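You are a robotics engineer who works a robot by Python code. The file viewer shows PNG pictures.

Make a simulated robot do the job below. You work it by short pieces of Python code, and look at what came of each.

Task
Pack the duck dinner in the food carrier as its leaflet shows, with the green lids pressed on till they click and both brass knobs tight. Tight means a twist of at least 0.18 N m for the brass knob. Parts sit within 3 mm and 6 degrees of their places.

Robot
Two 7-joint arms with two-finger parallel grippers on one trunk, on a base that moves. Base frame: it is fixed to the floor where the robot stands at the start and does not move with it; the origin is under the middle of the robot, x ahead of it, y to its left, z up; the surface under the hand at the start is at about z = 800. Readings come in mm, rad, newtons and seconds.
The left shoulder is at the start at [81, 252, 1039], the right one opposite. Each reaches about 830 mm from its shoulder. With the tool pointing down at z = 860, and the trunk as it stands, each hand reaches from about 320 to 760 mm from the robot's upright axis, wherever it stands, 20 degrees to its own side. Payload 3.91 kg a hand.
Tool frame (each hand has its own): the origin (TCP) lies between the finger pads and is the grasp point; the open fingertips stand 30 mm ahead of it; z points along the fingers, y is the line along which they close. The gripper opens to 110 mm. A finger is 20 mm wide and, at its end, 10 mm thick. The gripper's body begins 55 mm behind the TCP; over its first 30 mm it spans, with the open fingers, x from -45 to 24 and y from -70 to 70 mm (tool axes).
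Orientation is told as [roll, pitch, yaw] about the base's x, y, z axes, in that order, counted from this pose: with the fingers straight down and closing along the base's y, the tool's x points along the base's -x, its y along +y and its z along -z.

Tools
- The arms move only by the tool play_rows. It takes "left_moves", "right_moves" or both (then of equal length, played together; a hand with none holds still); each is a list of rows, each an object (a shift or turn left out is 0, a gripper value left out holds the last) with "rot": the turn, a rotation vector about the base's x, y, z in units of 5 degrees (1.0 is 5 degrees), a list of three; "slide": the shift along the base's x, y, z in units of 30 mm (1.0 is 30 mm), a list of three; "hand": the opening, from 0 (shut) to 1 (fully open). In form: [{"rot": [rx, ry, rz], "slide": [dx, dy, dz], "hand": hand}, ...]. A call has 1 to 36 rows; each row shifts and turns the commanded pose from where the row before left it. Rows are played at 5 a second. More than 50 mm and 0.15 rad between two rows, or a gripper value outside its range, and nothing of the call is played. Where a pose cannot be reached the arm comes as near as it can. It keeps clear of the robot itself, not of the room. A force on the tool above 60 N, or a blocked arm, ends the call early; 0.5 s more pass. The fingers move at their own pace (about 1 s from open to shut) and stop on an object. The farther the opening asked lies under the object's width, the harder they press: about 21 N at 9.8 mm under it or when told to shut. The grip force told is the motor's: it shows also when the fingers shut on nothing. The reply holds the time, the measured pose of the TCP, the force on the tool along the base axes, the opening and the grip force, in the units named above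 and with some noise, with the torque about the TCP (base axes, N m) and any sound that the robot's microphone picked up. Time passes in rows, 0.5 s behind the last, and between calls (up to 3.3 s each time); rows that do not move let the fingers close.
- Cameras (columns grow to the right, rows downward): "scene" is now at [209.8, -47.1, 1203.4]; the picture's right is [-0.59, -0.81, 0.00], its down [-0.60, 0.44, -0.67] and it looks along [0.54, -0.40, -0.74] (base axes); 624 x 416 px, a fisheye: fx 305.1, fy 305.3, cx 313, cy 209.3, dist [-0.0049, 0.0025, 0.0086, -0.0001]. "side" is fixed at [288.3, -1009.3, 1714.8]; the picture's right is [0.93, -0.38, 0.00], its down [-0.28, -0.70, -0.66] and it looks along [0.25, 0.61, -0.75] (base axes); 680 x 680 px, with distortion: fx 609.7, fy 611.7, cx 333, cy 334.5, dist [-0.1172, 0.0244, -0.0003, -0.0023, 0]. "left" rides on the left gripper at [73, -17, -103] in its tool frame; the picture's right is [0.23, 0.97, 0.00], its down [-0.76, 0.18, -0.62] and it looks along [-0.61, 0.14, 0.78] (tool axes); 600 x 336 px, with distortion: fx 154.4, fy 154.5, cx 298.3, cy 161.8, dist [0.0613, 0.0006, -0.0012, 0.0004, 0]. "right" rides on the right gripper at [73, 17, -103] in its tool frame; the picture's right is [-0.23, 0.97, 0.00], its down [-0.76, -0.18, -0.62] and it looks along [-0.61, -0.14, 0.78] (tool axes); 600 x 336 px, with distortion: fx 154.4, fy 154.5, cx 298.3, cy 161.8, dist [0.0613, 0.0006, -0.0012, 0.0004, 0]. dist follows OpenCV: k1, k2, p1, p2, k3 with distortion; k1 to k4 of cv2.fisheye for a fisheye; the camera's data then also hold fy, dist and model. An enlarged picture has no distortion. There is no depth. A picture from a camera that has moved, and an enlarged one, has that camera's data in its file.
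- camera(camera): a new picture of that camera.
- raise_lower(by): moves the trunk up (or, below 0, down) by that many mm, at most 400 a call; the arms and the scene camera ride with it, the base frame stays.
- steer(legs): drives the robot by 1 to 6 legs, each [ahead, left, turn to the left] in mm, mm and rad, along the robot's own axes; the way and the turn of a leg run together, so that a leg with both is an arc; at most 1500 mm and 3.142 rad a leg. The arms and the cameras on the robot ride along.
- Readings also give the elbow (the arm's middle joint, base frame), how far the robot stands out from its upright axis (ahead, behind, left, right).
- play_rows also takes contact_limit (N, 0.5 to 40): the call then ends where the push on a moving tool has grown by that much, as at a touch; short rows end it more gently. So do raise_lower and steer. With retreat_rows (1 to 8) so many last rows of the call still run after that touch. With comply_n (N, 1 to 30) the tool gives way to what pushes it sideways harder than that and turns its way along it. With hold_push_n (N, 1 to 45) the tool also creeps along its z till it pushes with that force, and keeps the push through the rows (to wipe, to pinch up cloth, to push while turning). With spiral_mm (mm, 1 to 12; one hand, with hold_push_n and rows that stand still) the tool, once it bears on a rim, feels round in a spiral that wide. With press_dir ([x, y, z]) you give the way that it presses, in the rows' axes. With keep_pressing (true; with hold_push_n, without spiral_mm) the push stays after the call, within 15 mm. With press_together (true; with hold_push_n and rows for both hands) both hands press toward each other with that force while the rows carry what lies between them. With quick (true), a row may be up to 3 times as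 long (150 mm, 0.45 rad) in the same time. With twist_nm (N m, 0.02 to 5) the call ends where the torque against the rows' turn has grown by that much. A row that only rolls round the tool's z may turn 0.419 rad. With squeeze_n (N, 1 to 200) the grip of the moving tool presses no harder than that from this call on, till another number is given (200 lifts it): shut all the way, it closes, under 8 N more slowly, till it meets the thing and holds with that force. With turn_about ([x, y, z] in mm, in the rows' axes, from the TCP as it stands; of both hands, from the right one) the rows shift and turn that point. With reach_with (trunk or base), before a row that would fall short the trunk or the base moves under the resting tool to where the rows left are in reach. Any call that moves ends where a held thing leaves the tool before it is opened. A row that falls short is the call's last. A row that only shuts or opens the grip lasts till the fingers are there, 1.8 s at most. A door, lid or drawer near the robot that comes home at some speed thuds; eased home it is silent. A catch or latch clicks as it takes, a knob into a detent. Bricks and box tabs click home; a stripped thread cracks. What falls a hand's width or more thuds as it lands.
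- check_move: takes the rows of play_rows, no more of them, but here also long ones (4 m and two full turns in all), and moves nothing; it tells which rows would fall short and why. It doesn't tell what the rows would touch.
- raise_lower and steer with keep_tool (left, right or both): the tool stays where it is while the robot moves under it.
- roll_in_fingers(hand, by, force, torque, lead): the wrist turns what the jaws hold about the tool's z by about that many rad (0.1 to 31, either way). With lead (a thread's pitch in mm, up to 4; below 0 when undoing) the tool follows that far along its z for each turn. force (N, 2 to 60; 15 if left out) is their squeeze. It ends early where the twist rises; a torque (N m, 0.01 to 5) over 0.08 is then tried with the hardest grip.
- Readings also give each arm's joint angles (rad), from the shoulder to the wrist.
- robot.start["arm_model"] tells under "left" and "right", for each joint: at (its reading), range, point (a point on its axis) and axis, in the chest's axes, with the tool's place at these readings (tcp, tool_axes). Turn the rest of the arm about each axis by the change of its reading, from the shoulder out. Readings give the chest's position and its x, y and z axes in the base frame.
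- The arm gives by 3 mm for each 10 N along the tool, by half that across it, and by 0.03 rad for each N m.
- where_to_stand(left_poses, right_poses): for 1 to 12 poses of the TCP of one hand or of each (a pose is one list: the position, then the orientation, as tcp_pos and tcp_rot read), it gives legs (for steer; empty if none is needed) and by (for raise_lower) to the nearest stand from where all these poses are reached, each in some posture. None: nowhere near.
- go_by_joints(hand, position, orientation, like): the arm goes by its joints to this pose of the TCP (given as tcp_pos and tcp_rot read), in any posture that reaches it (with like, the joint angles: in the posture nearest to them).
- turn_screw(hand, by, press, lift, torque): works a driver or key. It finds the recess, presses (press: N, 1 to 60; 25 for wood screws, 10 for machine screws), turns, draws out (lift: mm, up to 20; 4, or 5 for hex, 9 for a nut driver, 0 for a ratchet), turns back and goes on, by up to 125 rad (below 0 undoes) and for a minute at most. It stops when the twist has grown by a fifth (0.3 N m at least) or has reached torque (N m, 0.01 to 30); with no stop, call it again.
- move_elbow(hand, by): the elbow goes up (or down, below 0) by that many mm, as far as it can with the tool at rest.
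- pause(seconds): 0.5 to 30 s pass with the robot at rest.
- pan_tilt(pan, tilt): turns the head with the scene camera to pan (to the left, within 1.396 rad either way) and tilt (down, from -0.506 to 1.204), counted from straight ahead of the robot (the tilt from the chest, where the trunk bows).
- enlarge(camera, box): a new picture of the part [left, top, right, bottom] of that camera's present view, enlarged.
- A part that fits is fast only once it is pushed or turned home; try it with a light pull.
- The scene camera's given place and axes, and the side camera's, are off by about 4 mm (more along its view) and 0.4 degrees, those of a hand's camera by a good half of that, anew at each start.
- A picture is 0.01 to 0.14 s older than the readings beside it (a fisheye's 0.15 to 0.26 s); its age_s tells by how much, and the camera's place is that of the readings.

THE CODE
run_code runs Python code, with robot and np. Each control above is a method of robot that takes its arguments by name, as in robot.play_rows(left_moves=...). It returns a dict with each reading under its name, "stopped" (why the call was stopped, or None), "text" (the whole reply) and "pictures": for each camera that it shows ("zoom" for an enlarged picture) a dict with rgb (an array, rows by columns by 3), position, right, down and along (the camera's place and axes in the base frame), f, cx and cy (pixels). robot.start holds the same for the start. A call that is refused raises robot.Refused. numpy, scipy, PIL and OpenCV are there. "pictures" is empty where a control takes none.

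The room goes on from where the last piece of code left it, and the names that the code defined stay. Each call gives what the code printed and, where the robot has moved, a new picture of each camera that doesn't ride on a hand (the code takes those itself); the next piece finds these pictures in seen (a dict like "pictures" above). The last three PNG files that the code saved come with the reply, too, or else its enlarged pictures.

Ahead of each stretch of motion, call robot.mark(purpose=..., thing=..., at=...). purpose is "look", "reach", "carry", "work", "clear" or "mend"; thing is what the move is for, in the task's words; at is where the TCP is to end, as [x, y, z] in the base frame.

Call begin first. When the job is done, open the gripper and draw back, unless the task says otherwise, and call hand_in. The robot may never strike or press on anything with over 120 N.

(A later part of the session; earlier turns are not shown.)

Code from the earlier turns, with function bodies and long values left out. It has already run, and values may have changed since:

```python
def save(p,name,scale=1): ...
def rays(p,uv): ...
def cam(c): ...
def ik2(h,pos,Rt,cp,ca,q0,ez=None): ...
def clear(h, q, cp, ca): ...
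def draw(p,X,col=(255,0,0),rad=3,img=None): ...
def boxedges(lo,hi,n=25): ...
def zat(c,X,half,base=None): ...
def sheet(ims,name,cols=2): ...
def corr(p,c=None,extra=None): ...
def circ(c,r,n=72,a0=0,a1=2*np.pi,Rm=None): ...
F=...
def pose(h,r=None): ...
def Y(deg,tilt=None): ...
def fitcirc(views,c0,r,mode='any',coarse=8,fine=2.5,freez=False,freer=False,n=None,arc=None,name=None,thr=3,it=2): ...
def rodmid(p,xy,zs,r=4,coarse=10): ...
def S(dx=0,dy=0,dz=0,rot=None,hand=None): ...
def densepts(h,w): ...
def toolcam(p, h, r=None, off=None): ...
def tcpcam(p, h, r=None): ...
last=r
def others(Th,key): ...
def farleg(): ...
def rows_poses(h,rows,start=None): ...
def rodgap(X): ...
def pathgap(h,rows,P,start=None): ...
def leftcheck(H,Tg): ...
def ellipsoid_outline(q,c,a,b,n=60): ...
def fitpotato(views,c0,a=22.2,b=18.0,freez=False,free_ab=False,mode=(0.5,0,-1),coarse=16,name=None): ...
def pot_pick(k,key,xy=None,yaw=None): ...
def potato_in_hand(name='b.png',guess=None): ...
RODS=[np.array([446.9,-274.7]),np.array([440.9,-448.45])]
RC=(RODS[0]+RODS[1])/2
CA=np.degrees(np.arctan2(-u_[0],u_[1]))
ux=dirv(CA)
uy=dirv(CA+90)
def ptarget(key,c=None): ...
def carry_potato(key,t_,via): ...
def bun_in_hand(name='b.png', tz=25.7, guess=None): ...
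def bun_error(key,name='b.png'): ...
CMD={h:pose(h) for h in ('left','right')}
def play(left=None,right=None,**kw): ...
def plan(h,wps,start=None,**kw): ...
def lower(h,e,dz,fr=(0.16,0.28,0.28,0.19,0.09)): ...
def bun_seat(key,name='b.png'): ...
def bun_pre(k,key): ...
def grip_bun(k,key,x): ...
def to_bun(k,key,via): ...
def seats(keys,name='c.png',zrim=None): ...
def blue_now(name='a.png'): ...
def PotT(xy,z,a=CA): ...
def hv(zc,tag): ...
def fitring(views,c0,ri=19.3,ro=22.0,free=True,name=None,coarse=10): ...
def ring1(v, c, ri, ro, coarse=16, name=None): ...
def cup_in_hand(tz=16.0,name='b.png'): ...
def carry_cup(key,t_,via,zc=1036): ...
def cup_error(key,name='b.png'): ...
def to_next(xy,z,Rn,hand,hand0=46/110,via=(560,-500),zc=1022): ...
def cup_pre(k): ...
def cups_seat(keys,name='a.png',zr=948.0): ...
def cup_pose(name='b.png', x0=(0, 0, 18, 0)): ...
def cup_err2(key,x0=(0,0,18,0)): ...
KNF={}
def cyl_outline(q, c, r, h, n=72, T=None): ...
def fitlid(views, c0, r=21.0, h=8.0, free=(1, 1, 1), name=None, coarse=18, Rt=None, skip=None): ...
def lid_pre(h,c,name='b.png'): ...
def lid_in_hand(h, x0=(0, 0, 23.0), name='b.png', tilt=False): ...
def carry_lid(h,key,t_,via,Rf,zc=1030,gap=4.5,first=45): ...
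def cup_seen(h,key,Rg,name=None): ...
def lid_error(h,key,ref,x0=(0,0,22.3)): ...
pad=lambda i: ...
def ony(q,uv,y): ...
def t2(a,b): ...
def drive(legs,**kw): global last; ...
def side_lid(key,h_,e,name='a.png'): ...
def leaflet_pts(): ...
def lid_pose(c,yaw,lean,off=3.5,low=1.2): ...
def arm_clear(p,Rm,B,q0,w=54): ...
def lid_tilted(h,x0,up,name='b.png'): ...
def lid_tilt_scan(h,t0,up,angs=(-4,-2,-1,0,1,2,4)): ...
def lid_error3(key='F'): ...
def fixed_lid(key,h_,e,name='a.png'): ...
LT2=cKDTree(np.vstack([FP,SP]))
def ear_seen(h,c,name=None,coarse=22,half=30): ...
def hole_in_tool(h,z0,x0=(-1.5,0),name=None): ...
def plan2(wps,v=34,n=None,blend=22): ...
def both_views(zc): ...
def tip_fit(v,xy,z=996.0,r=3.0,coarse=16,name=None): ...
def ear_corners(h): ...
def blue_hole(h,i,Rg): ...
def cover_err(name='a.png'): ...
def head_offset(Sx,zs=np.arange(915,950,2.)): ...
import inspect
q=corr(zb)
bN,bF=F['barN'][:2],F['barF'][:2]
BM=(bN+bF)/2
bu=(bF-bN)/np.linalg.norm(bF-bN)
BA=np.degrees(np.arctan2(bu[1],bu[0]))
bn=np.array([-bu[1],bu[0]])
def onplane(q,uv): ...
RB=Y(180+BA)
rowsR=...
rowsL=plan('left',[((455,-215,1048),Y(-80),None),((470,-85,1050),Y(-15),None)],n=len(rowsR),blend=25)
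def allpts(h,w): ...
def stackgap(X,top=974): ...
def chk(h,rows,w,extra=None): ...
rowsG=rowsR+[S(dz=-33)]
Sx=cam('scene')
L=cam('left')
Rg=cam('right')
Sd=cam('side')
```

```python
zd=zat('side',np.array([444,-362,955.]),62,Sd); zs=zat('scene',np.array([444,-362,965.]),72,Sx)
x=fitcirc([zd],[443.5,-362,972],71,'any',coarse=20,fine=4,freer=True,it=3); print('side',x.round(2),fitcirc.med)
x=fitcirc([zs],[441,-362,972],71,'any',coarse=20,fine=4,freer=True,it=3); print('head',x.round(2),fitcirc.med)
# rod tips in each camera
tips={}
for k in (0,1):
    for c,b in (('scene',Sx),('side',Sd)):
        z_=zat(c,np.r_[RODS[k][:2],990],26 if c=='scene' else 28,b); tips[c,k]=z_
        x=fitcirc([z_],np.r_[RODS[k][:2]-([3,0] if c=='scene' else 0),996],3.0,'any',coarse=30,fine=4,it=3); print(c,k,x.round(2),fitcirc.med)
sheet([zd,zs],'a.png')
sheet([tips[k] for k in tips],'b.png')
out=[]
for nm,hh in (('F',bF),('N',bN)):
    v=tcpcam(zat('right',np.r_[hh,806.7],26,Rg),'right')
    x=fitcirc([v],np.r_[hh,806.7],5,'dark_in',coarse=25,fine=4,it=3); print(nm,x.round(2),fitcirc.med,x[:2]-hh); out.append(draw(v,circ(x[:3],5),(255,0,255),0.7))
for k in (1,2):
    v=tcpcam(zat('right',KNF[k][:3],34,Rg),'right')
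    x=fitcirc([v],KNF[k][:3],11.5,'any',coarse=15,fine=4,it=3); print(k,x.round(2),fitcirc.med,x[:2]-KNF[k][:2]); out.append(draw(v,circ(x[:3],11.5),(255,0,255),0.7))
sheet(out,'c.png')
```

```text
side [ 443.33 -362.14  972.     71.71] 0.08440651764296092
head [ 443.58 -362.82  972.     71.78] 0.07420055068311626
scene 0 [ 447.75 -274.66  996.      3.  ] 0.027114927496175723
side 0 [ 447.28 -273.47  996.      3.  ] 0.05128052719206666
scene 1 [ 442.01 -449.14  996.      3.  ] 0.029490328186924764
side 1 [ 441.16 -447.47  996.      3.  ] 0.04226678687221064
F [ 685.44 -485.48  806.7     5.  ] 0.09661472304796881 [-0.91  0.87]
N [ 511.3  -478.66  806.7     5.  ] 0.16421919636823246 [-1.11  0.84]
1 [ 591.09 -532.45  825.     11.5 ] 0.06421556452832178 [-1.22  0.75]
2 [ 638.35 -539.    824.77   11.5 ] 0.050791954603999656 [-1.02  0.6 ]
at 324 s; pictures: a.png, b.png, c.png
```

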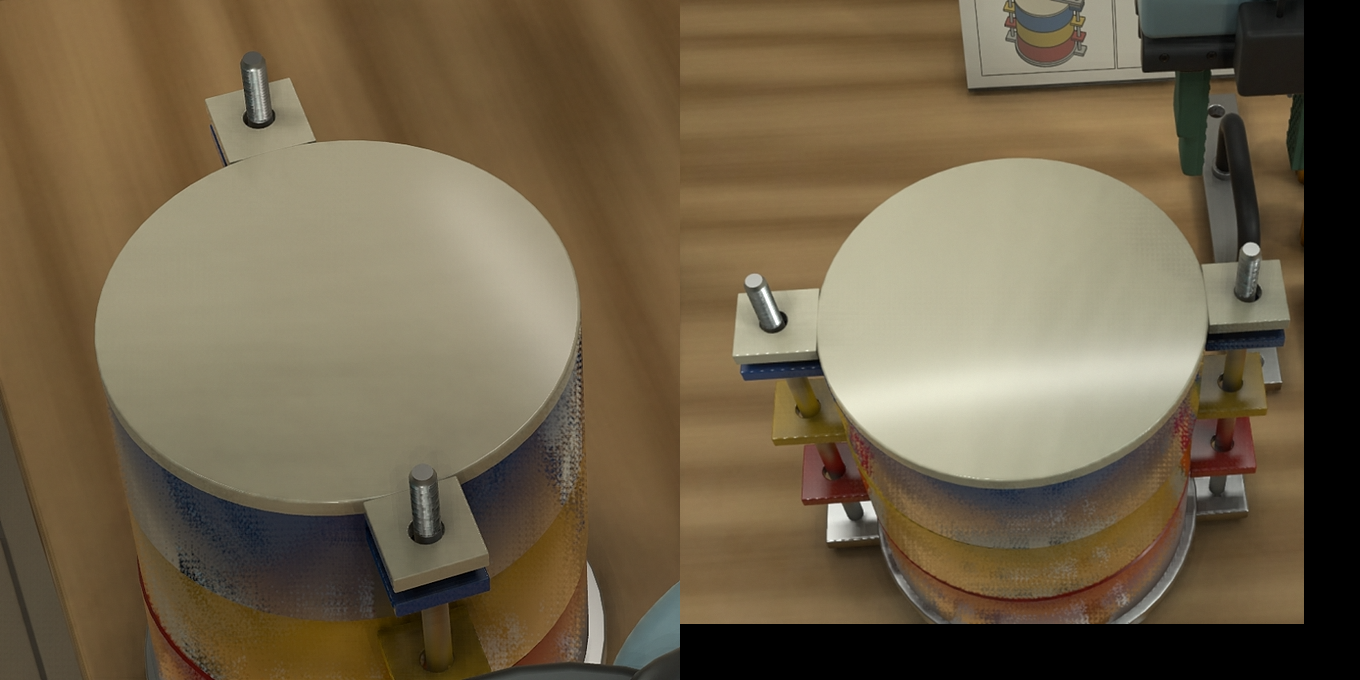

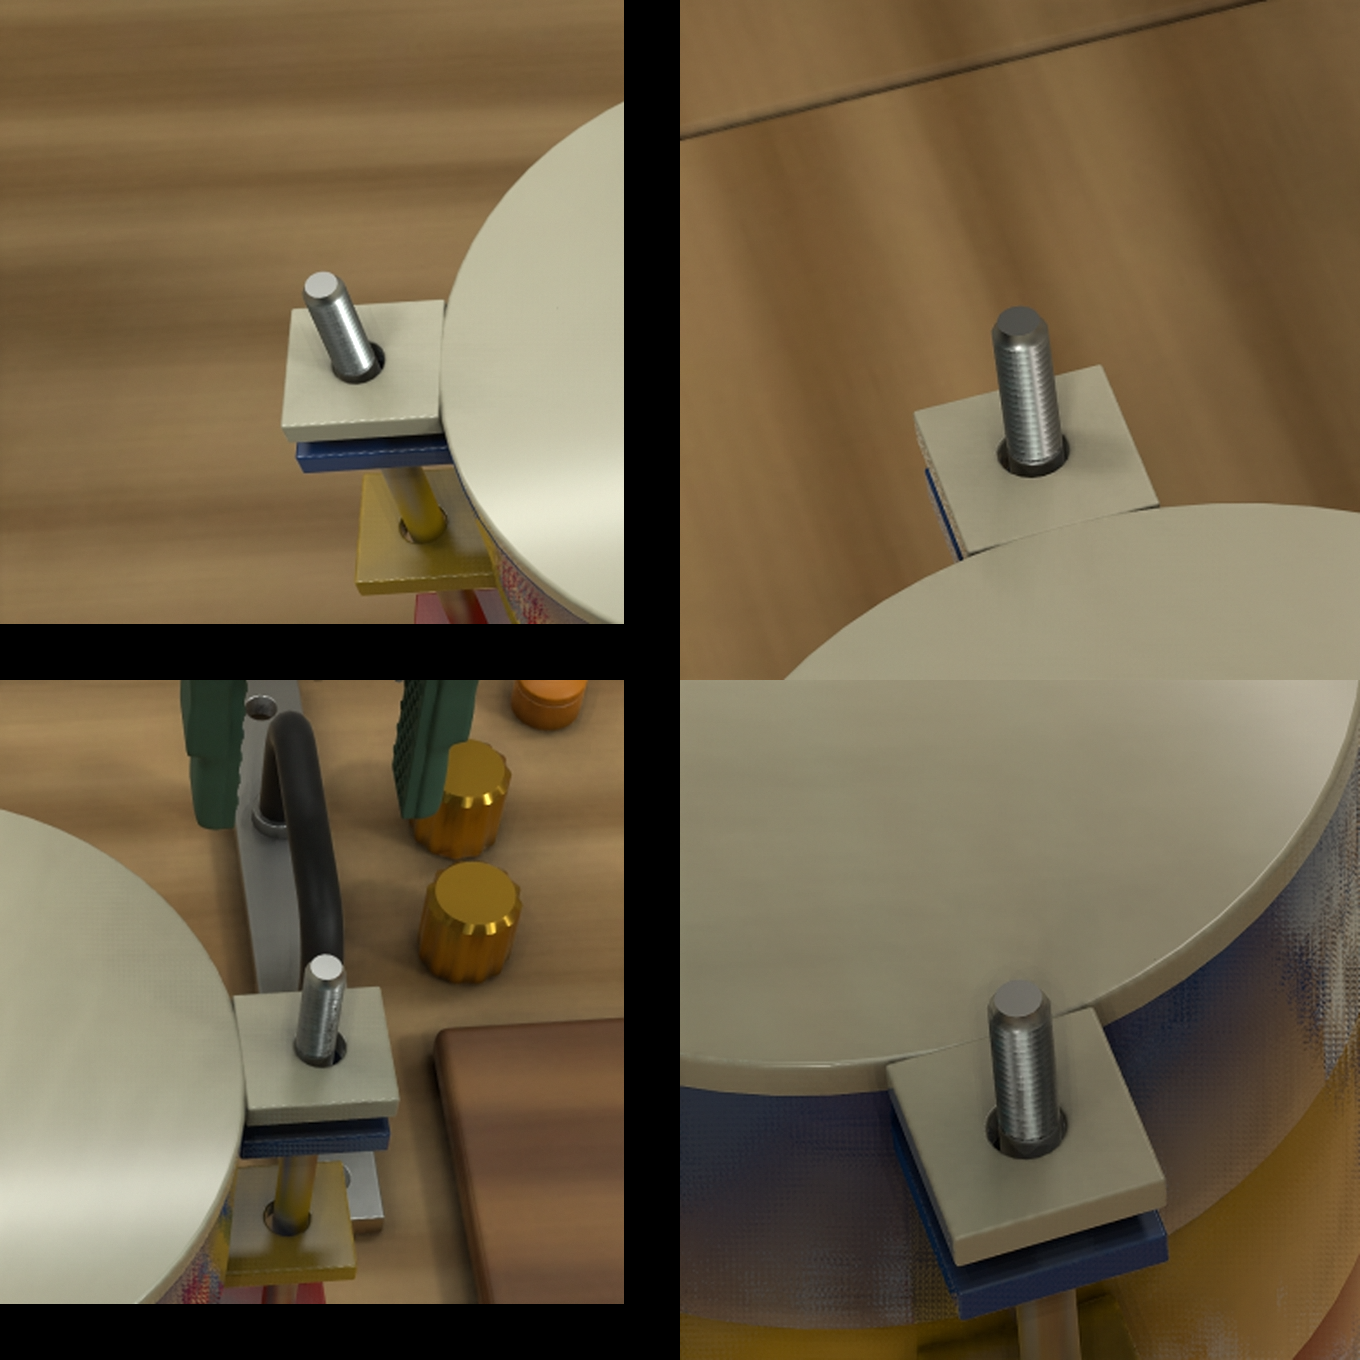

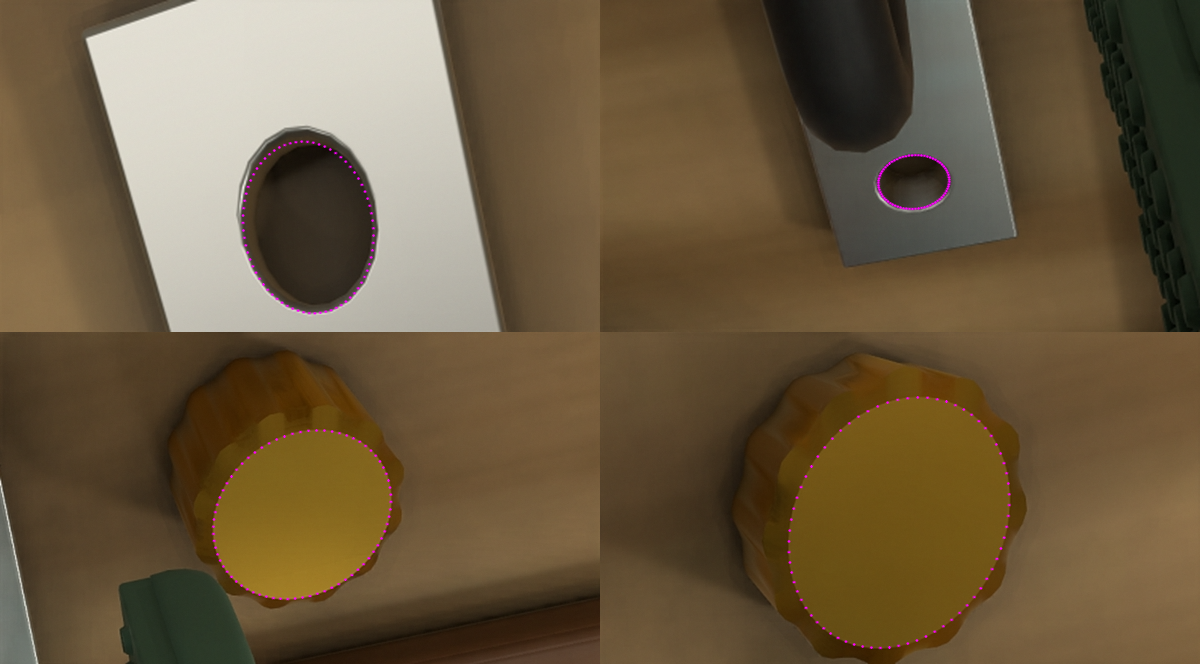

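```python
p,Rm=pose('right')
rows=lower('right',(0,0.8),p[2]-862)
for i,rw in enumerate(rows): rw['hand']=0.4-0.17*(i+1)/5
r=play(right=rows+[S(hand=0),S()])
Rg=cam('right')
def barholes(Rg,z0,name=None):
    p,Rm=pose('right'); out=[]; res=[]
    for s in (1,-1):
        try:
            v=toolcam(zat('right',p+Rm@np.r_[s*87,0,z0],30,Rg),'right')
            x=fitcirc([v],np.r_[s*87,0,z0],5.4,'dark_in',coarse=25,fine=4,it=3); res.append(x[:3]); out.append(draw(v,circ(x[:3],5.4),(255,0,255),0.7)); print(s,x.round(2),fitcirc.med)
        except Exception as e: print(s,e)
    if name: sheet(out,name)
    return res
save(Rg,'a.png',2)
barholes(Rg,pose('right')[0][2]-806.7,'b.png')
```

```text
t=326.1 stopped=None
 right: pos [599.1, -483.6, 862.5] rpy° [  0.11  -0.17 177.62] F [-0.9, -0.3, -0.1] M [-0.02, 0.02, 0.04] w 11.3 g 21.5 elbow [389.3, -695.3, 1139.6] q [1.801, 0.29, -1.77, 1.189, 1.534, -1.302, -2.206]
 left_mean force: [-0.32, -0.11, 0.0]
 right_mean force: [-0.23, -0.03, 0.27]
 right joints allow a turn about the tool's z of: [5.236, -0.698]
 stops so far: 1
1 [88.03 -0.75 55.8   5.4 ] 0.0327766280146049
-1 [-90.82  -3.39  55.8    5.4 ] 0.11225785928653931
at 326 s; pictures: scene, side, a.png, b.png
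```

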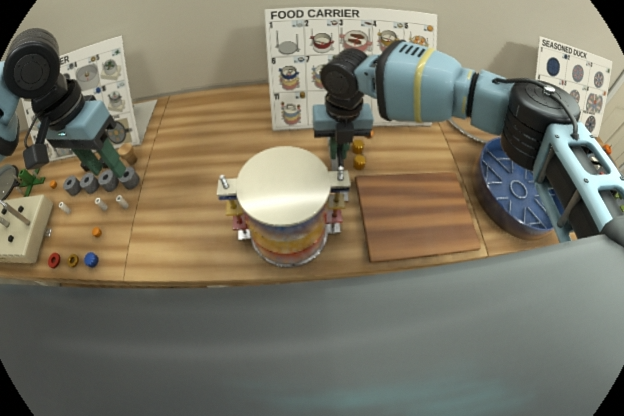

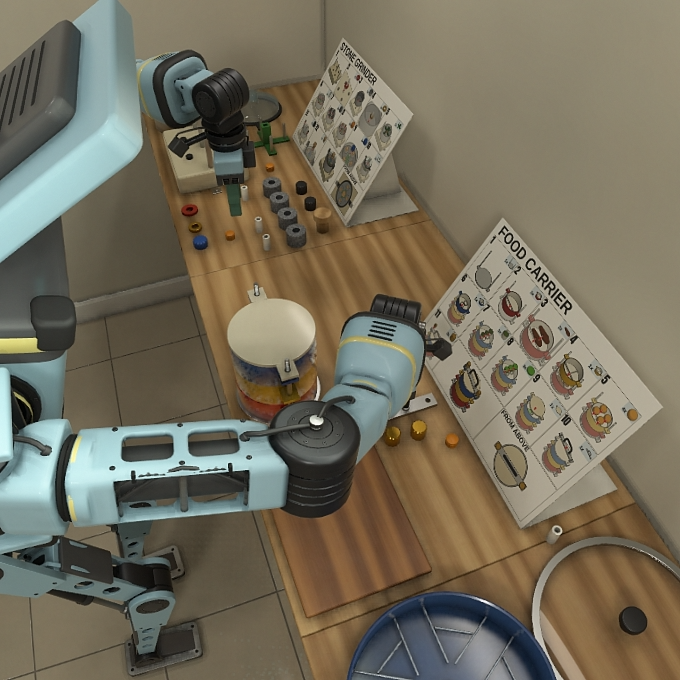

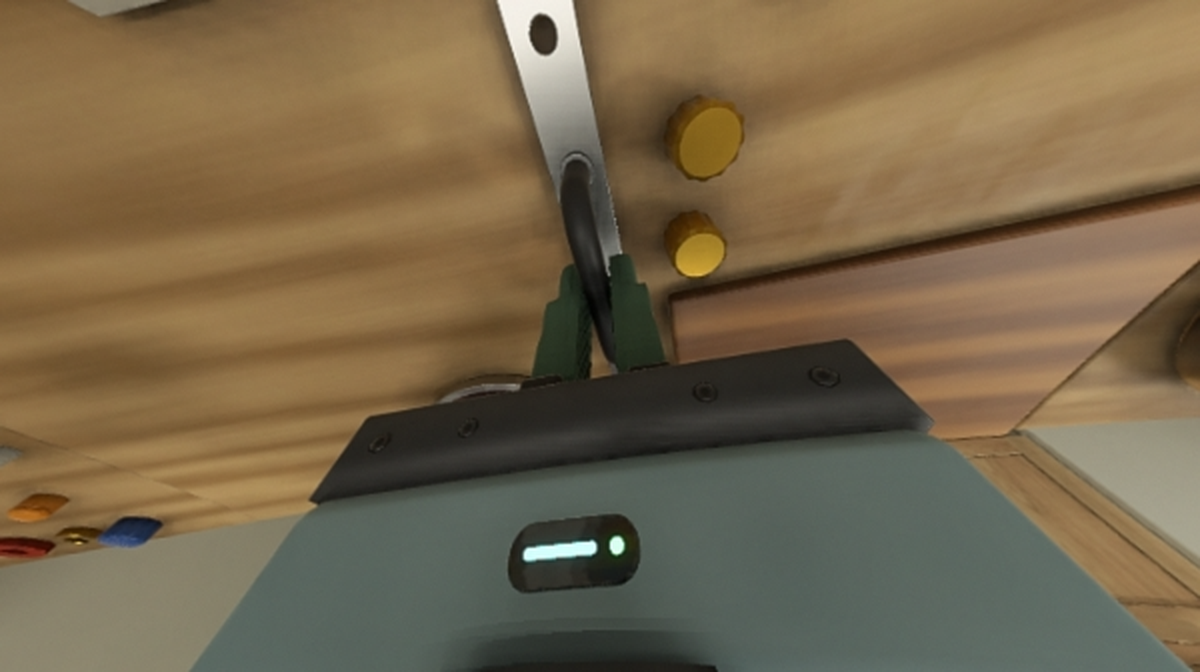

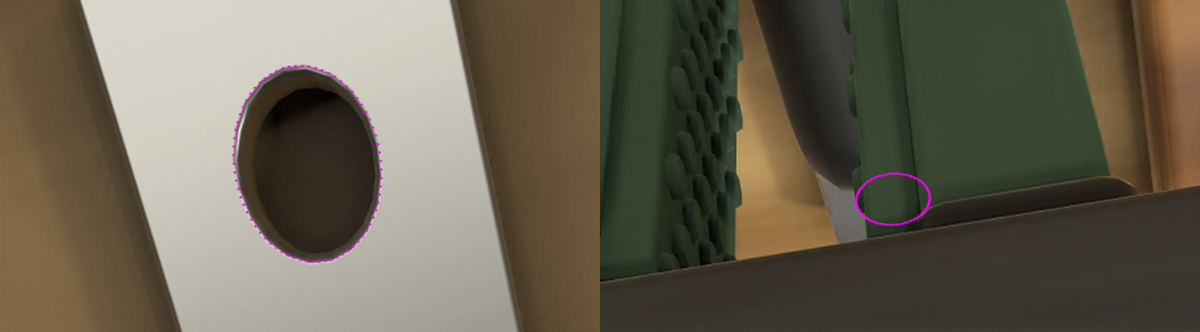

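```python
barP=boxedges([-101,-14,55],[101,14,63.5],60)
p0,R0c=CMD['right']; RT=Y(90+CA)
tgt=np.array([443.8,-360.5])
rows=plan('right',[((p0[0],p0[1],900),R0c,None),((592,-475,1040),Y(135),None),((565,-455,1088),Y(115),None),((tgt[0]+10,tgt[1]-8,1088),RT,None),((tgt[0],tgt[1],1082),RT,None),((tgt[0],tgt[1],1066),RT,None)],v=32,w=0.12,blend=22)
print(len(rows)); chk('right',rows,12,barP); print(robot.check_move(right_moves=rows)['text'])
```

```text
18
right stack [43. 42. 32. 24. 18. 15. 14. 12.  8. 14. 29. 43. 50. 51. 33. 24. 18. 11.] 
 leaflet [ 26.  38.  49.  61.  74.  88. 103. 119. 139. 161. 183. 209. 238. 268. 298. 327. 339. 334.] 
 forearm [90, 103, 116, 128, 142, 156, 171, 186, 198, 207, 216, 218, 213, 209, 206, 206, 198, 188] q end [ 2.21  0.2  -1.66  1.73  1.82 -1.49 -0.05] 5.602486609310003e-07
every row is in reach
at 326 s; pictures: scene, side
```

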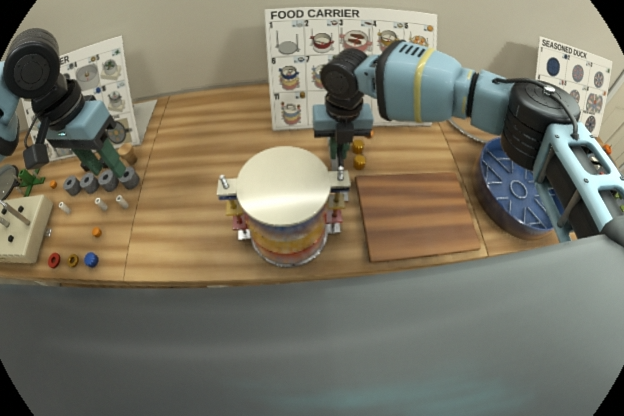

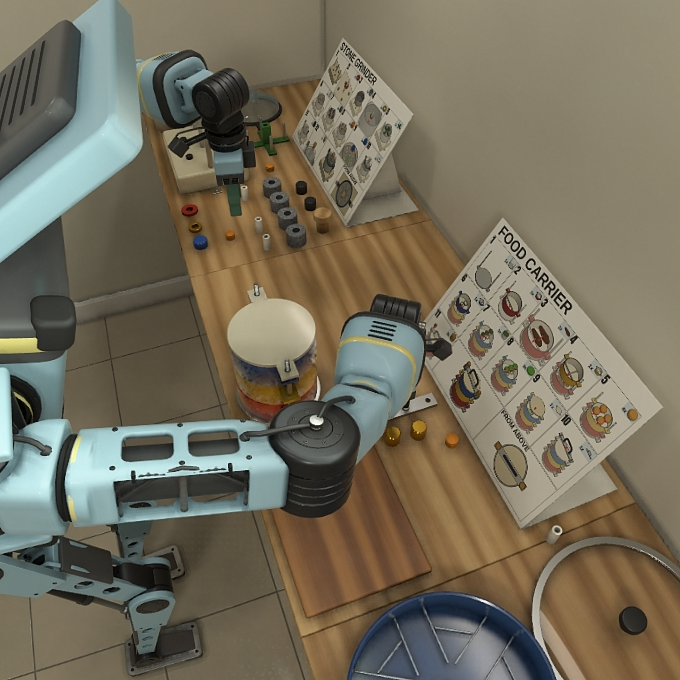

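```python
rows=plan('right',[((p0[0],p0[1],900),R0c,None),((602,-484,1010),Y(170),None),((590,-474,1088),Y(148),None),((tgt[0]+12,tgt[1]-10,1090),RT,None),((tgt[0],tgt[1],1082),RT,None),((tgt[0],tgt[1],1066),RT,None)],v=32,w=0.12,blend=22)
print(len(rows)); chk('right',rows,12,barP)
P=np.vstack([allpts('right',12),barP]); g=[stackgap(P@T[:3,:3].T+T[:3,3]) for T in rows_poses('right',rows,CMD['right'])]
print(max(np.linalg.norm(x['rot'])*5 for x in rows))
if min(g[:-12])>20:
    robot.mark(purpose='carry',thing='handle bar',at=[tgt[0],tgt[1],1035])
    r=play(right=rows)
    Sx=cam('scene'); L=cam('left'); Rg=cam('right'); Sd=cam('side')
    p,Rm=pose('right')
    sheet([zat('right',np.r_[RODS[1][:2],1003],36,Rg),zat('left',np.r_[RODS[0][:2],1003],36,L)],'a.png',1)
    sheet([zat('scene',np.r_[RODS[k][:2],1000],26,Sx) for k in (0,1)],'b.png')
```

```text
20
right stack [43. 43. 40. 38. 37. 31. 22. 22. 35. 48. 51. 51. 51. 51. 47. 35. 28. 25. 18. 11.] 
 leaflet [ 26.  39.  53.  66.  80.  95. 110. 127. 144. 162. 181. 200. 220. 242. 263. 286. 308. 331. 339. 334.] 
 forearm [90, 105, 123, 143, 164, 183, 199, 215, 227, 226, 221, 217, 214, 211, 210, 209, 209, 209, 200, 190] q end [ 2.23  0.2  -1.69  1.73  1.84 -1.47 -0.06] 5.715820836364622e-07
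6.510098070274055
t=330.5 stopped=None
 right: pos [441.5, -361.4, 1066.0] rpy° [-0.29 -0.11 88.06] F [0.6, -0.7, -2.0] M [-0.02, -0.01, 0.0] w 11.3 g 21.3 elbow [389.3, -666.0, 1279.5] q [2.241, 0.201, -1.688, 1.744, 1.843, -1.466, -0.049]
 right joints allow a turn about the tool's z of: [3.316, -2.967]
 stops so far: 1
at 330 s; pictures: scene, side, a.png, b.png
```

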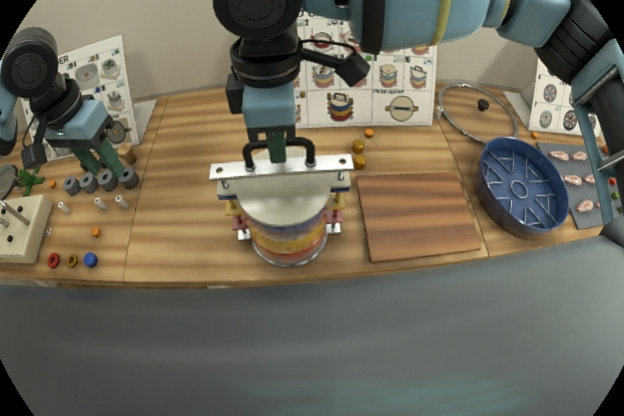

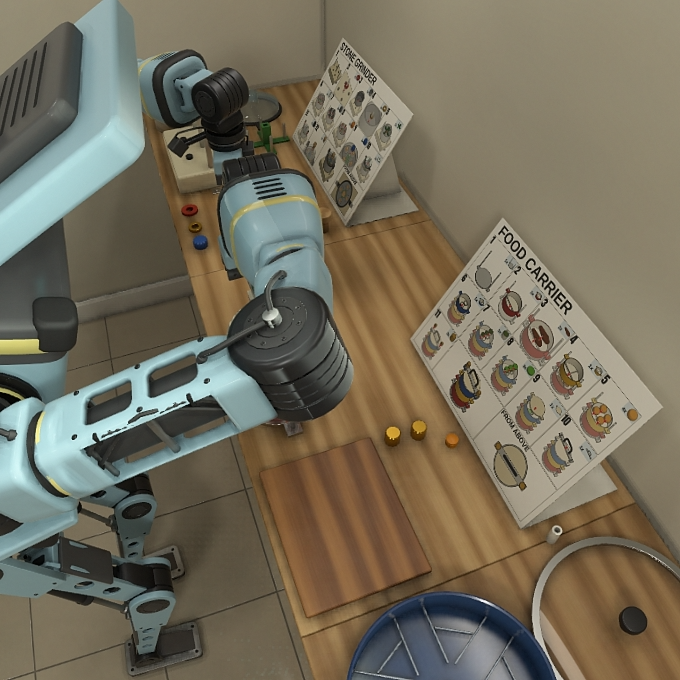

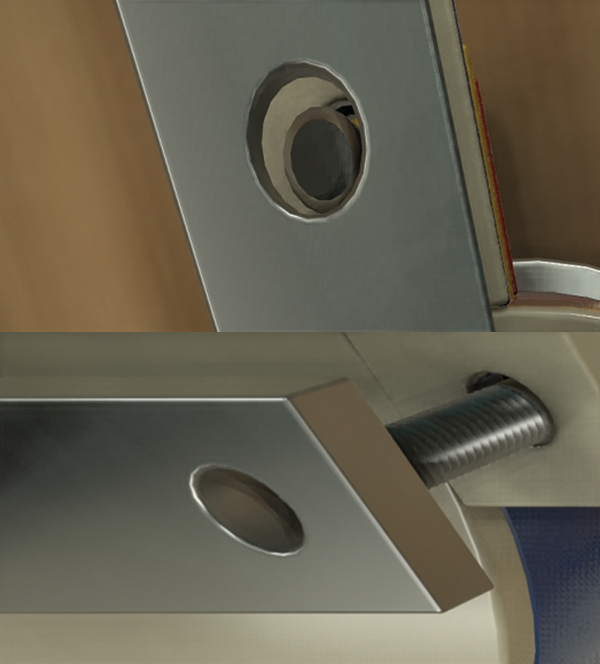

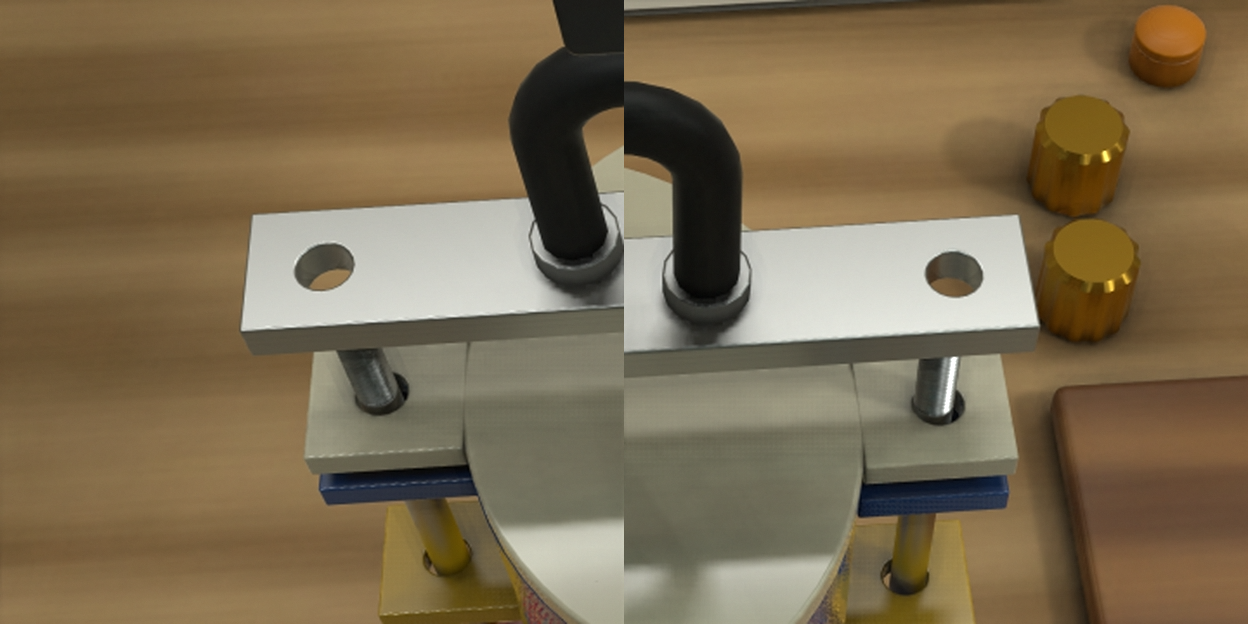

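```python
def barmeas(name=None):
    Sx=cam('scene'); L=cam('left'); Rg=cam('right'); p,Rm=pose('right')
    hR=p+Rm@np.r_[88,-0.75,55.8]; hL=p+Rm@np.r_[-86,-0.75,55.8]; out=[]
    v=tcpcam(zat('right',hR,30,Rg),'right')
    a=fitcirc([v],hR,5.4,'any',coarse=20,fine=4,it=3); m1=fitcirc.med
    b=fitcirc([v],np.r_[RODS[1][:2],996],3.0,'any',coarse=22,fine=4,it=3)
    print('right cam: hole',a.round(2),round(m1,2),'tip',b.round(2),round(fitcirc.med,2),'tip-hole',(b-a)[:2].round(2),'hole in tool',((a[:3]-p)@Rm).round(2))
    out.append(draw(draw(v,circ(a[:3],5.4),(255,0,255),0.7,) if False else v,np.vstack([circ(a[:3],5.4),circ(b[:3],3)]),(255,0,255),0.7))
    hs=[]
    for k,h_ in ((0,hL),(1,hR)):
        z_=zat('scene',h_-[0,0,12],26,Sx); x=fitcirc([z_],h_,5.2,'dark_in',coarse=22,fine=4,it=3); m1=fitcirc.med
        rm=rodmid(z_,RODS[k][:2],np.linspace(975,min(990,h_[2]-24),8)); hs.append(x)
        print('head',k,x.round(2),round(m1,2),'rod-hole across',round(rm[1]-rm[0]@x[:2],2),rm[0].round(2))
        out.append(draw(corr(z_),circ(x[:3],5.2),(255,0,255),0.7))
    d=hs[0]-hs[1]; print('bar angle',np.degrees(np.arctan2(-d[0],d[1])).round(2),np.linalg.norm(d[:2]).round(2))
    v=tcpcam(zat('left',hL-[0,0,12],40,L),'left'); x=fitcirc([v],hL,5.4,'any',coarse=22,fine=4,it=3); m1=fitcirc.med
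    rm=rodmid(v,RODS[0][:2],np.linspace(975,min(988,h_[2]-24),8),coarse=14)
    print('left cam',x.round(2),round(m1,2),'rod-hole across',round(rm[1]-rm[0]@x[:2],2),rm[0].round(2)); out.append(draw(v,circ(x[:3],5.4),(255,0,255),0.7))
    if name: sheet([out[1],out[2],out[0],out[3]],name)
barmeas('a.png')
zs=zat('scene',np.array([444,-362,965.]),72,cam('scene')); x=fitcirc([zs],[443.5,-362.5,972],71.7,'any',coarse=10,fine=3,it=3); print(x.round(2),fitcirc.med)
```

```text
right cam: hole [ 439.39 -449.18 1010.03    5.4 ] 0.11 tip [ 439.93 -448.79  996.      3.  ] 0.03 tip-hole [0.54 0.4 ] hole in tool [87.92 -0.58 55.8 ]
head 0 [ 448.04 -274.96 1010.38    5.2 ] 0.1 rod-hole across -0.19 [ 0.35 -0.94]
head 1 [ 442.71 -449.9  1010.03    5.2 ] 0.09 rod-hole across -0.33 [-0.28 -0.96]
bar angle -1.74 175.02
left cam [ 447.31 -274.48 1010.38    5.4 ] 0.19 rod-hole across 2.01 [-0.97 -0.25]
[ 443.86 -362.93  972.     71.7 ] 0.16098842381966705
at 330 s; pictures: a.png
```

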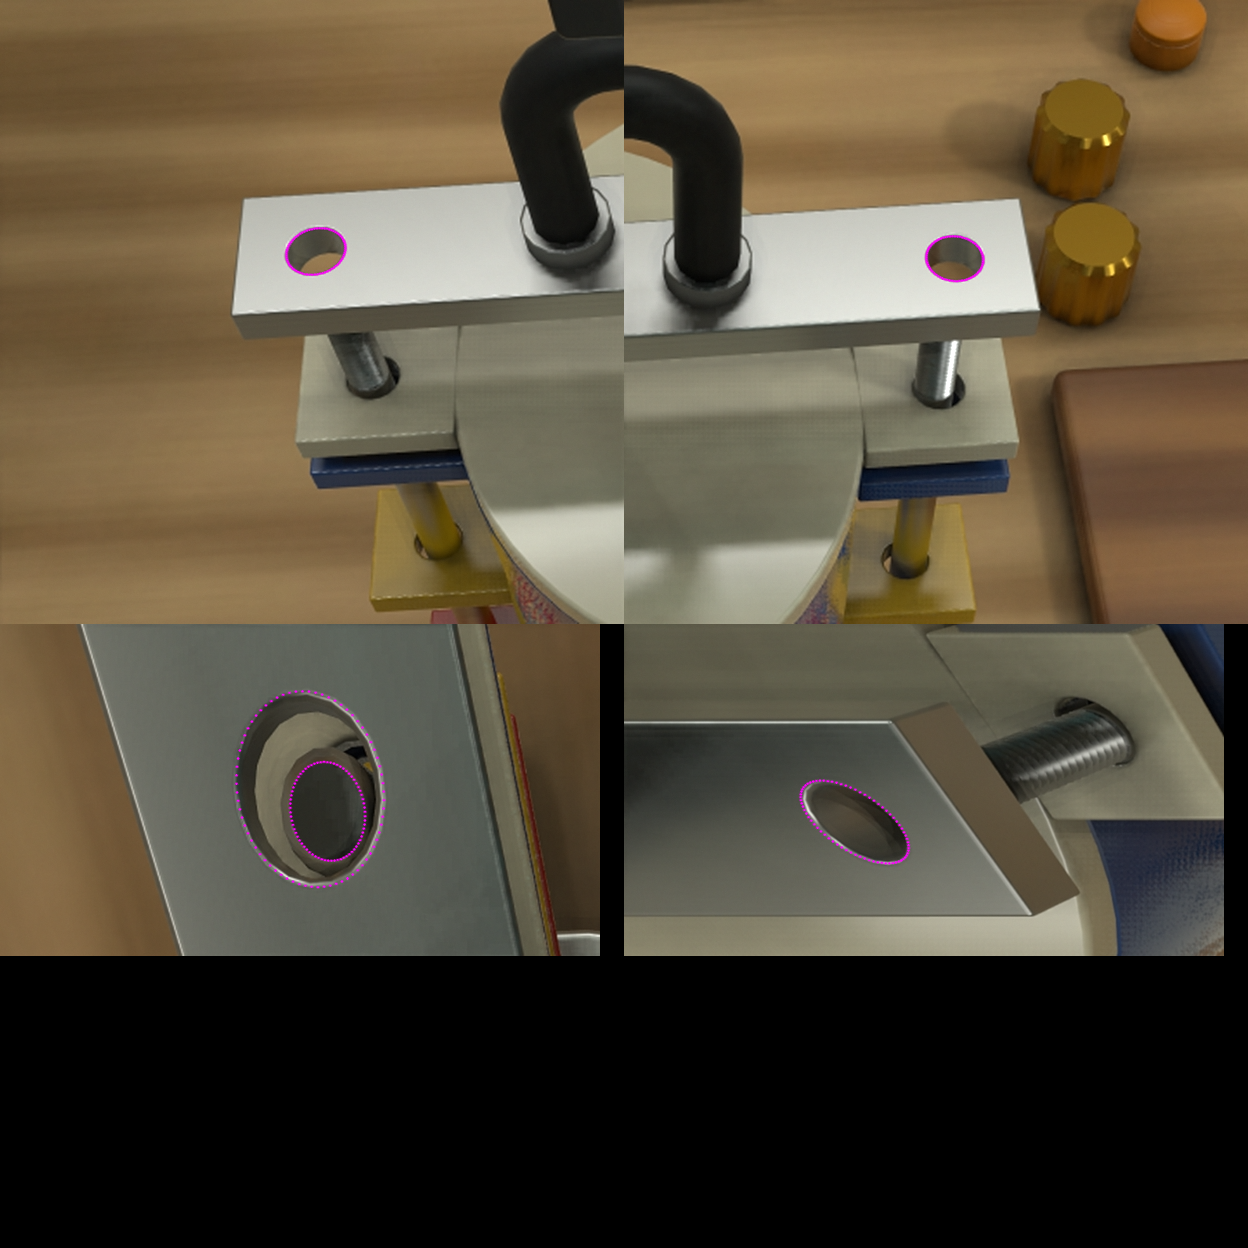

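```python
L=cam('left'); v=tcpcam(zat('left',np.r_[RODS[0][:2],990],36,L),'left')
x=fitcirc([v],np.r_[RODS[0][:2],972],5.2,'any',coarse=22,fine=4,it=3); print('cover hole',x.round(2),fitcirc.med)
for zz in (np.linspace(975,982,6),np.linspace(976,986,8)):
    rm=rodmid(v,RODS[0][:2],zz,coarse=20); print(rm, 'x at y=-274.6:',(rm[1]-rm[0][1]*-274.6)/rm[0][0])
pts=np.vstack([circ(np.r_[RODS[0][:2],z],4) for z in (974,980,986,994)]+[circ(x[:3],5.2)])
save(draw(v,pts,(255,0,255),0.5),'a.png',2)
```

```text
cover hole [ 448.1  -276.36  972.      5.2 ] 0.05373122693176624
(array([-0.97, -0.25]), np.float64(-363.02001872330646), np.float64(-15.599999999999937), np.float64(0.20330145489969217)) x at y=-274.6: 445.1622032401039
(array([-0.97, -0.25]), np.float64(-362.9935267588519), np.float64(-15.499999999999936), np.float64(0.20279009889956734)) x at y=-274.6: 445.1922646809859
at 330 s; pictures: a.png
```

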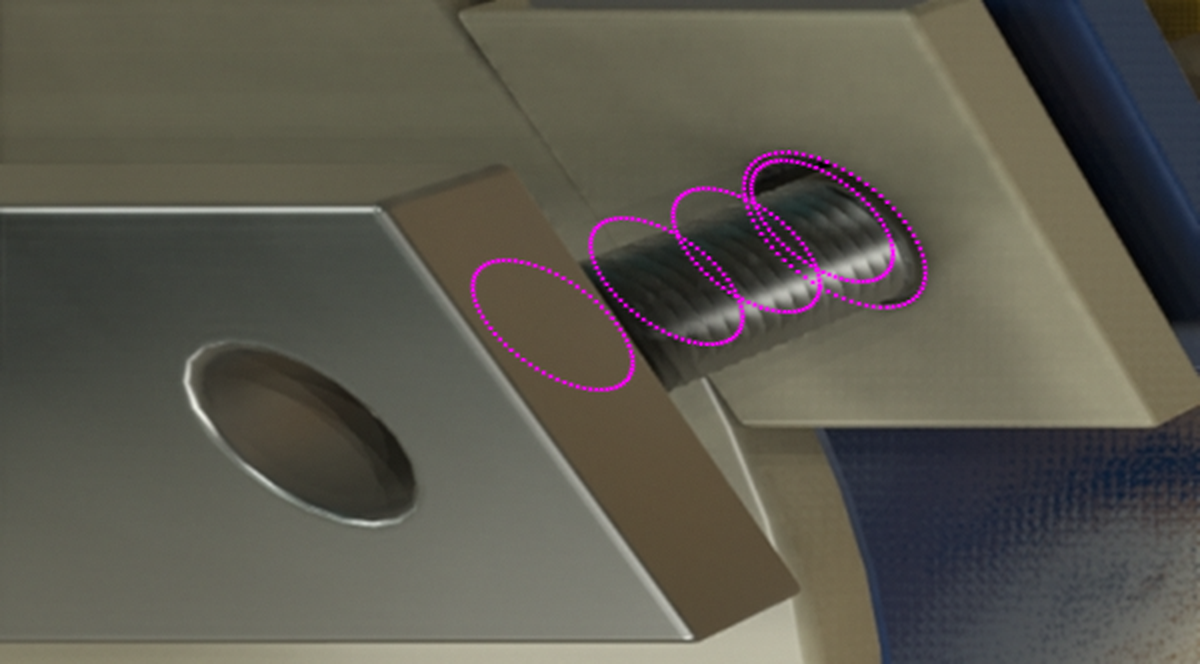

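```python
rows=[S(0.35,0.2,-2),S(0.3,0.2,-3.5),S(dz=-4),S(dz=-4.5),S(dz=-5),S(dz=-5),S(dz=-4),S(dz=-2.5),S(dz=-1.5),S(dz=-1.5),S(dz=-1.5)]
r=play(right=rows,contact_limit=4)
Sx=cam('scene'); L=cam('left'); Rg=cam('right')
sheet([zat('right',np.r_[RODS[1][:2],980],36,Rg),zat('left',np.r_[RODS[0][:2],980],40,L)],'a.png',1)
sheet([zat('scene',np.r_[RODS[k][:2],980],26,Sx) for k in (0,1)],'b.png')
```

```text
t=332.9 stopped=stopped in row 10 (right hand): the force on the tool changed by as much as was asked; the commanded pose now lies on the row's line, as far along as the tool got
 right: pos [444.4, -360.6, 1037.7] rpy° [-0.29 -0.11 88.18] F [0.7, 0.3, 0.8] M [0.02, 0.0, 0.02] w 11.3 g 21.5 elbow [390.5, -663.3, 1260.5] q [2.19, 0.195, -1.716, 1.749, 1.789, -1.433, -0.04]
 right joints allow a turn about the tool's z of: [3.316, -2.967]
 stops so far: 1
 stopped in row 10 (right hand): the force on the tool changed by as much as was asked; the commanded pose now lies on the row's line, as far along as the tool got
at 333 s; pictures: scene, side, a.png, b.png
```

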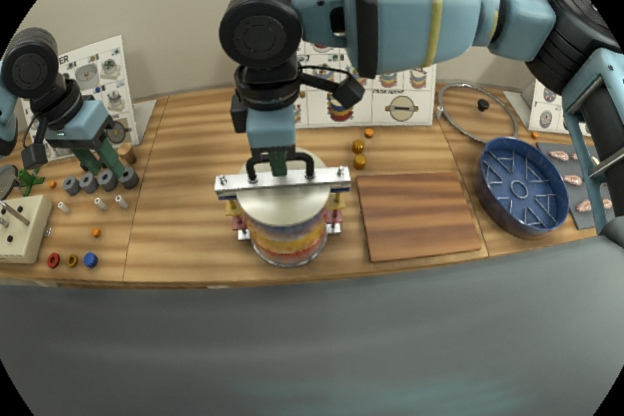

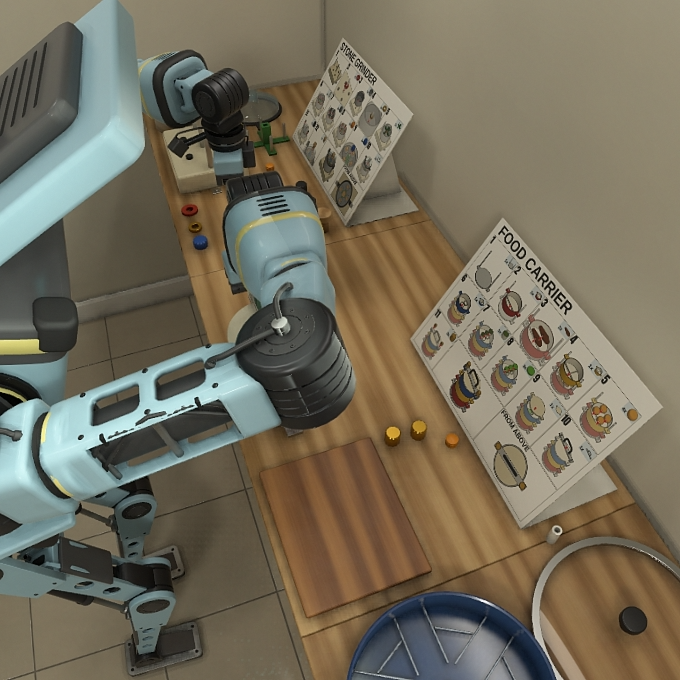

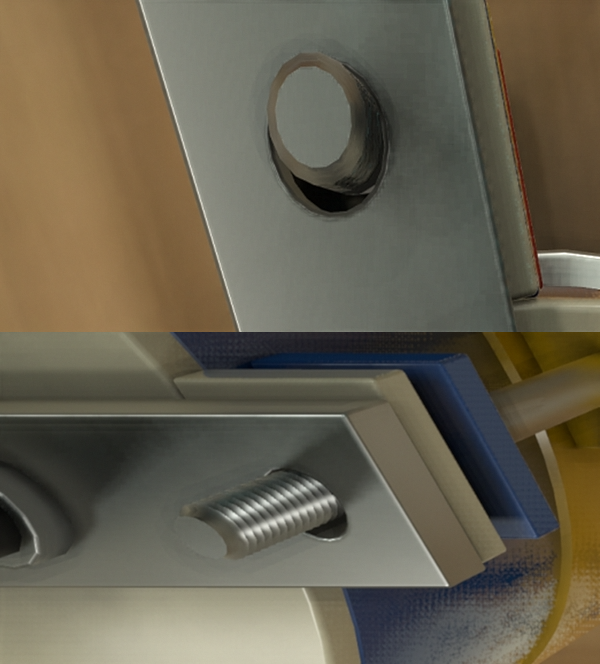

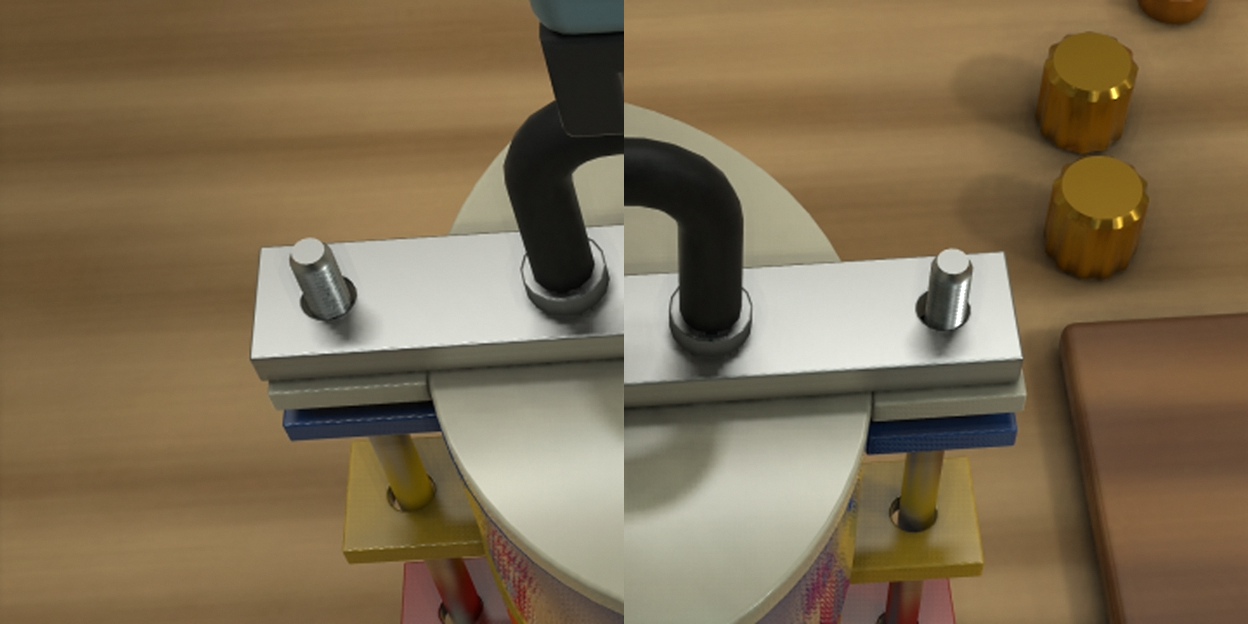

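```python
K1=np.array([591.3,-532.5]); K2=np.array([638.4,-539.0])
handleP=np.array([np.r_[RC[:2]+s*uy[:2],z] for s in np.arange(-48,49,2.) for z in (1028,)]+[np.r_[RC[:2]+s*uy[:2],z] for s in (-42,42) for z in np.arange(980,1028,2.)])
from scipy.spatial import cKDTree
HT=cKDTree(handleP)
_sg=stackgap
def stackgap(X,top=981): return min(_sg(X,top),HT.query(X)[0].min()-6)
p0,R0c=CMD['right']; RK=Y(178)
rows=[S(hand=0.3),S(hand=0.36)]+plan('right',[((p0[0],p0[1],1078),R0c,0.38),((480,-410,1085),Y(105),0.4),((K1[0]-8,K1[1]+2,1010),Y(160),0.4),((K1[0],K1[1],905),RK,0.4),((K1[0],K1[1],865),RK,0.4)],v=36,w=0.14,blend=18,hand0=0.36)
print(len(rows)); chk('right',rows,40); print(robot.check_move(right_moves=rows)['text'])
```

```text
18
right stack [ 13.  13.  13.  12.  16.  18.  19.  31.  50.  59.  73.  89. 106. 112.  98.  96.  96.  96.] 
 leaflet [322. 322. 329. 338. 326. 311. 294. 276. 259. 242. 226. 210. 194. 177. 156. 136. 120. 113.] 
 forearm [164, 164, 176, 197, 201, 203, 198, 193, 190, 188, 188, 189, 189, 173, 153, 135, 120, 114] q end [ 1.83  0.43 -1.79  1.31  1.54 -1.29 -2.23] 4.447935112404117e-07
every row is in reach
at 333 s; pictures: scene, side
```

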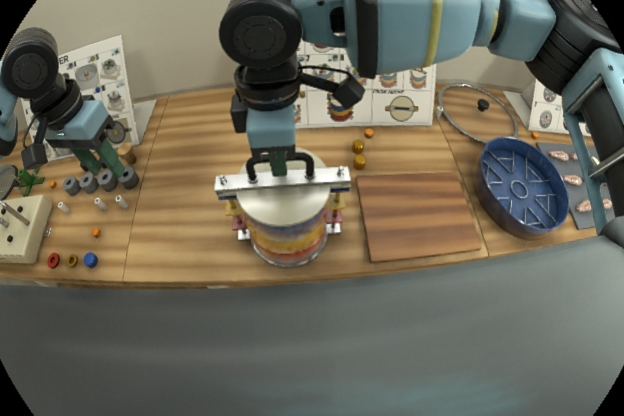

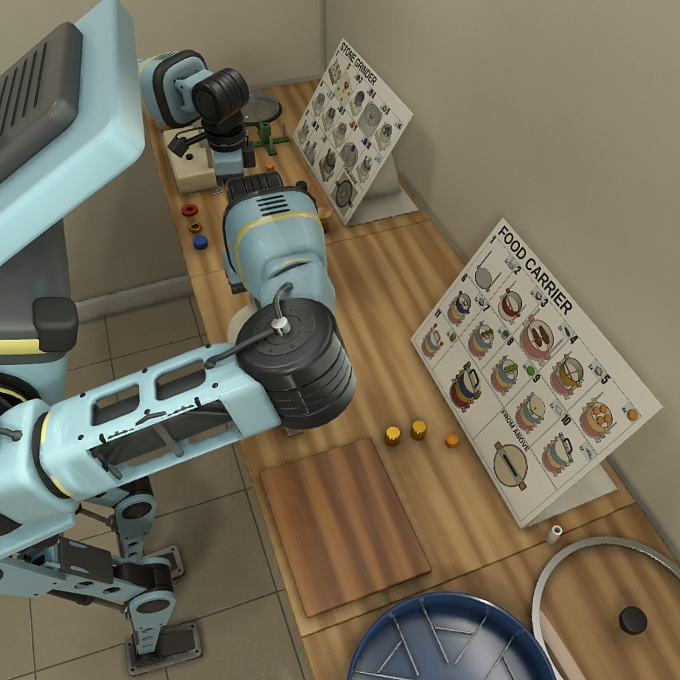

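```python
robot.mark(purpose='clear',thing='handle bar',at=[p0[0],p0[1],1078])
# one flowing call; the mark for the reach is set as the hand has left the handle
r=play(right=rows[:2]+[S()][:0]+rows[2:]) if False else None
rows_a=[S(hand=0.3),S(hand=0.36)]+plan('right',[((p0[0],p0[1],1076),R0c,0.38)],v=20,n=3,hand0=0.36)
robot.mark(purpose='reach',thing='brass knob',at=[K1[0],K1[1],835])
r=play(right=rows)
Sx=cam('scene'); L=cam('left'); Rg=cam('right'); Sd=cam('side')
save(zat('side',np.array([444,-362,975.]),62,Sd),'a.png')
save(zat('scene',np.array([444,-362,975.]),72,Sx),'b.png')
def knobtop(Rg,xy,z,name=None):
    v=tcpcam(zat('right',np.r_[xy,z],34,Rg),'right'); x=fitcirc([v],np.r_[xy,z],11.5,'any',coarse=20,fine=4,it=3)
    p,Rm=pose('right'); print('knob',x.round(2),round(fitcirc.med,2),'from TCP',(x[:3]-p).round(2),'tool',((x[:3]-p)@Rm).round(2))
    y=fitcirc([v],x[:3],11.5,'any',coarse=3,fine=3,it=2,freer=True); print(' free r',y.round(2))
    if name: save(draw(v,circ(x[:3],11.5),(255,0,255),0.7),name)
    return x
k=knobtop(Rg,K1,825,'c.png')
```

```text
t=337.2 stopped=None
 right: pos [590.3, -533.8, 861.6] rpy° [  0.29   0.11 177.85] F [0.2, -0.1, 0.9] M [-0.04, 0.0, -0.01] w 44.0 g 0.0 elbow [380.3, -740.3, 1141.1] q [1.826, 0.429, -1.789, 1.316, 1.525, -1.288, -2.224]
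 right joints allow a turn about the tool's z of: [5.236, -0.698]
 stops so far: 1
knob [ 594.01 -534.05  825.     11.5 ] 0.11 from TCP [  3.71  -0.25 -36.6 ] tool [ 3.64 -0.08 36.61]
 free r [ 594.01 -534.05  825.     11.39]
at 337 s; pictures: scene, side, a.png, b.png, c.png
```

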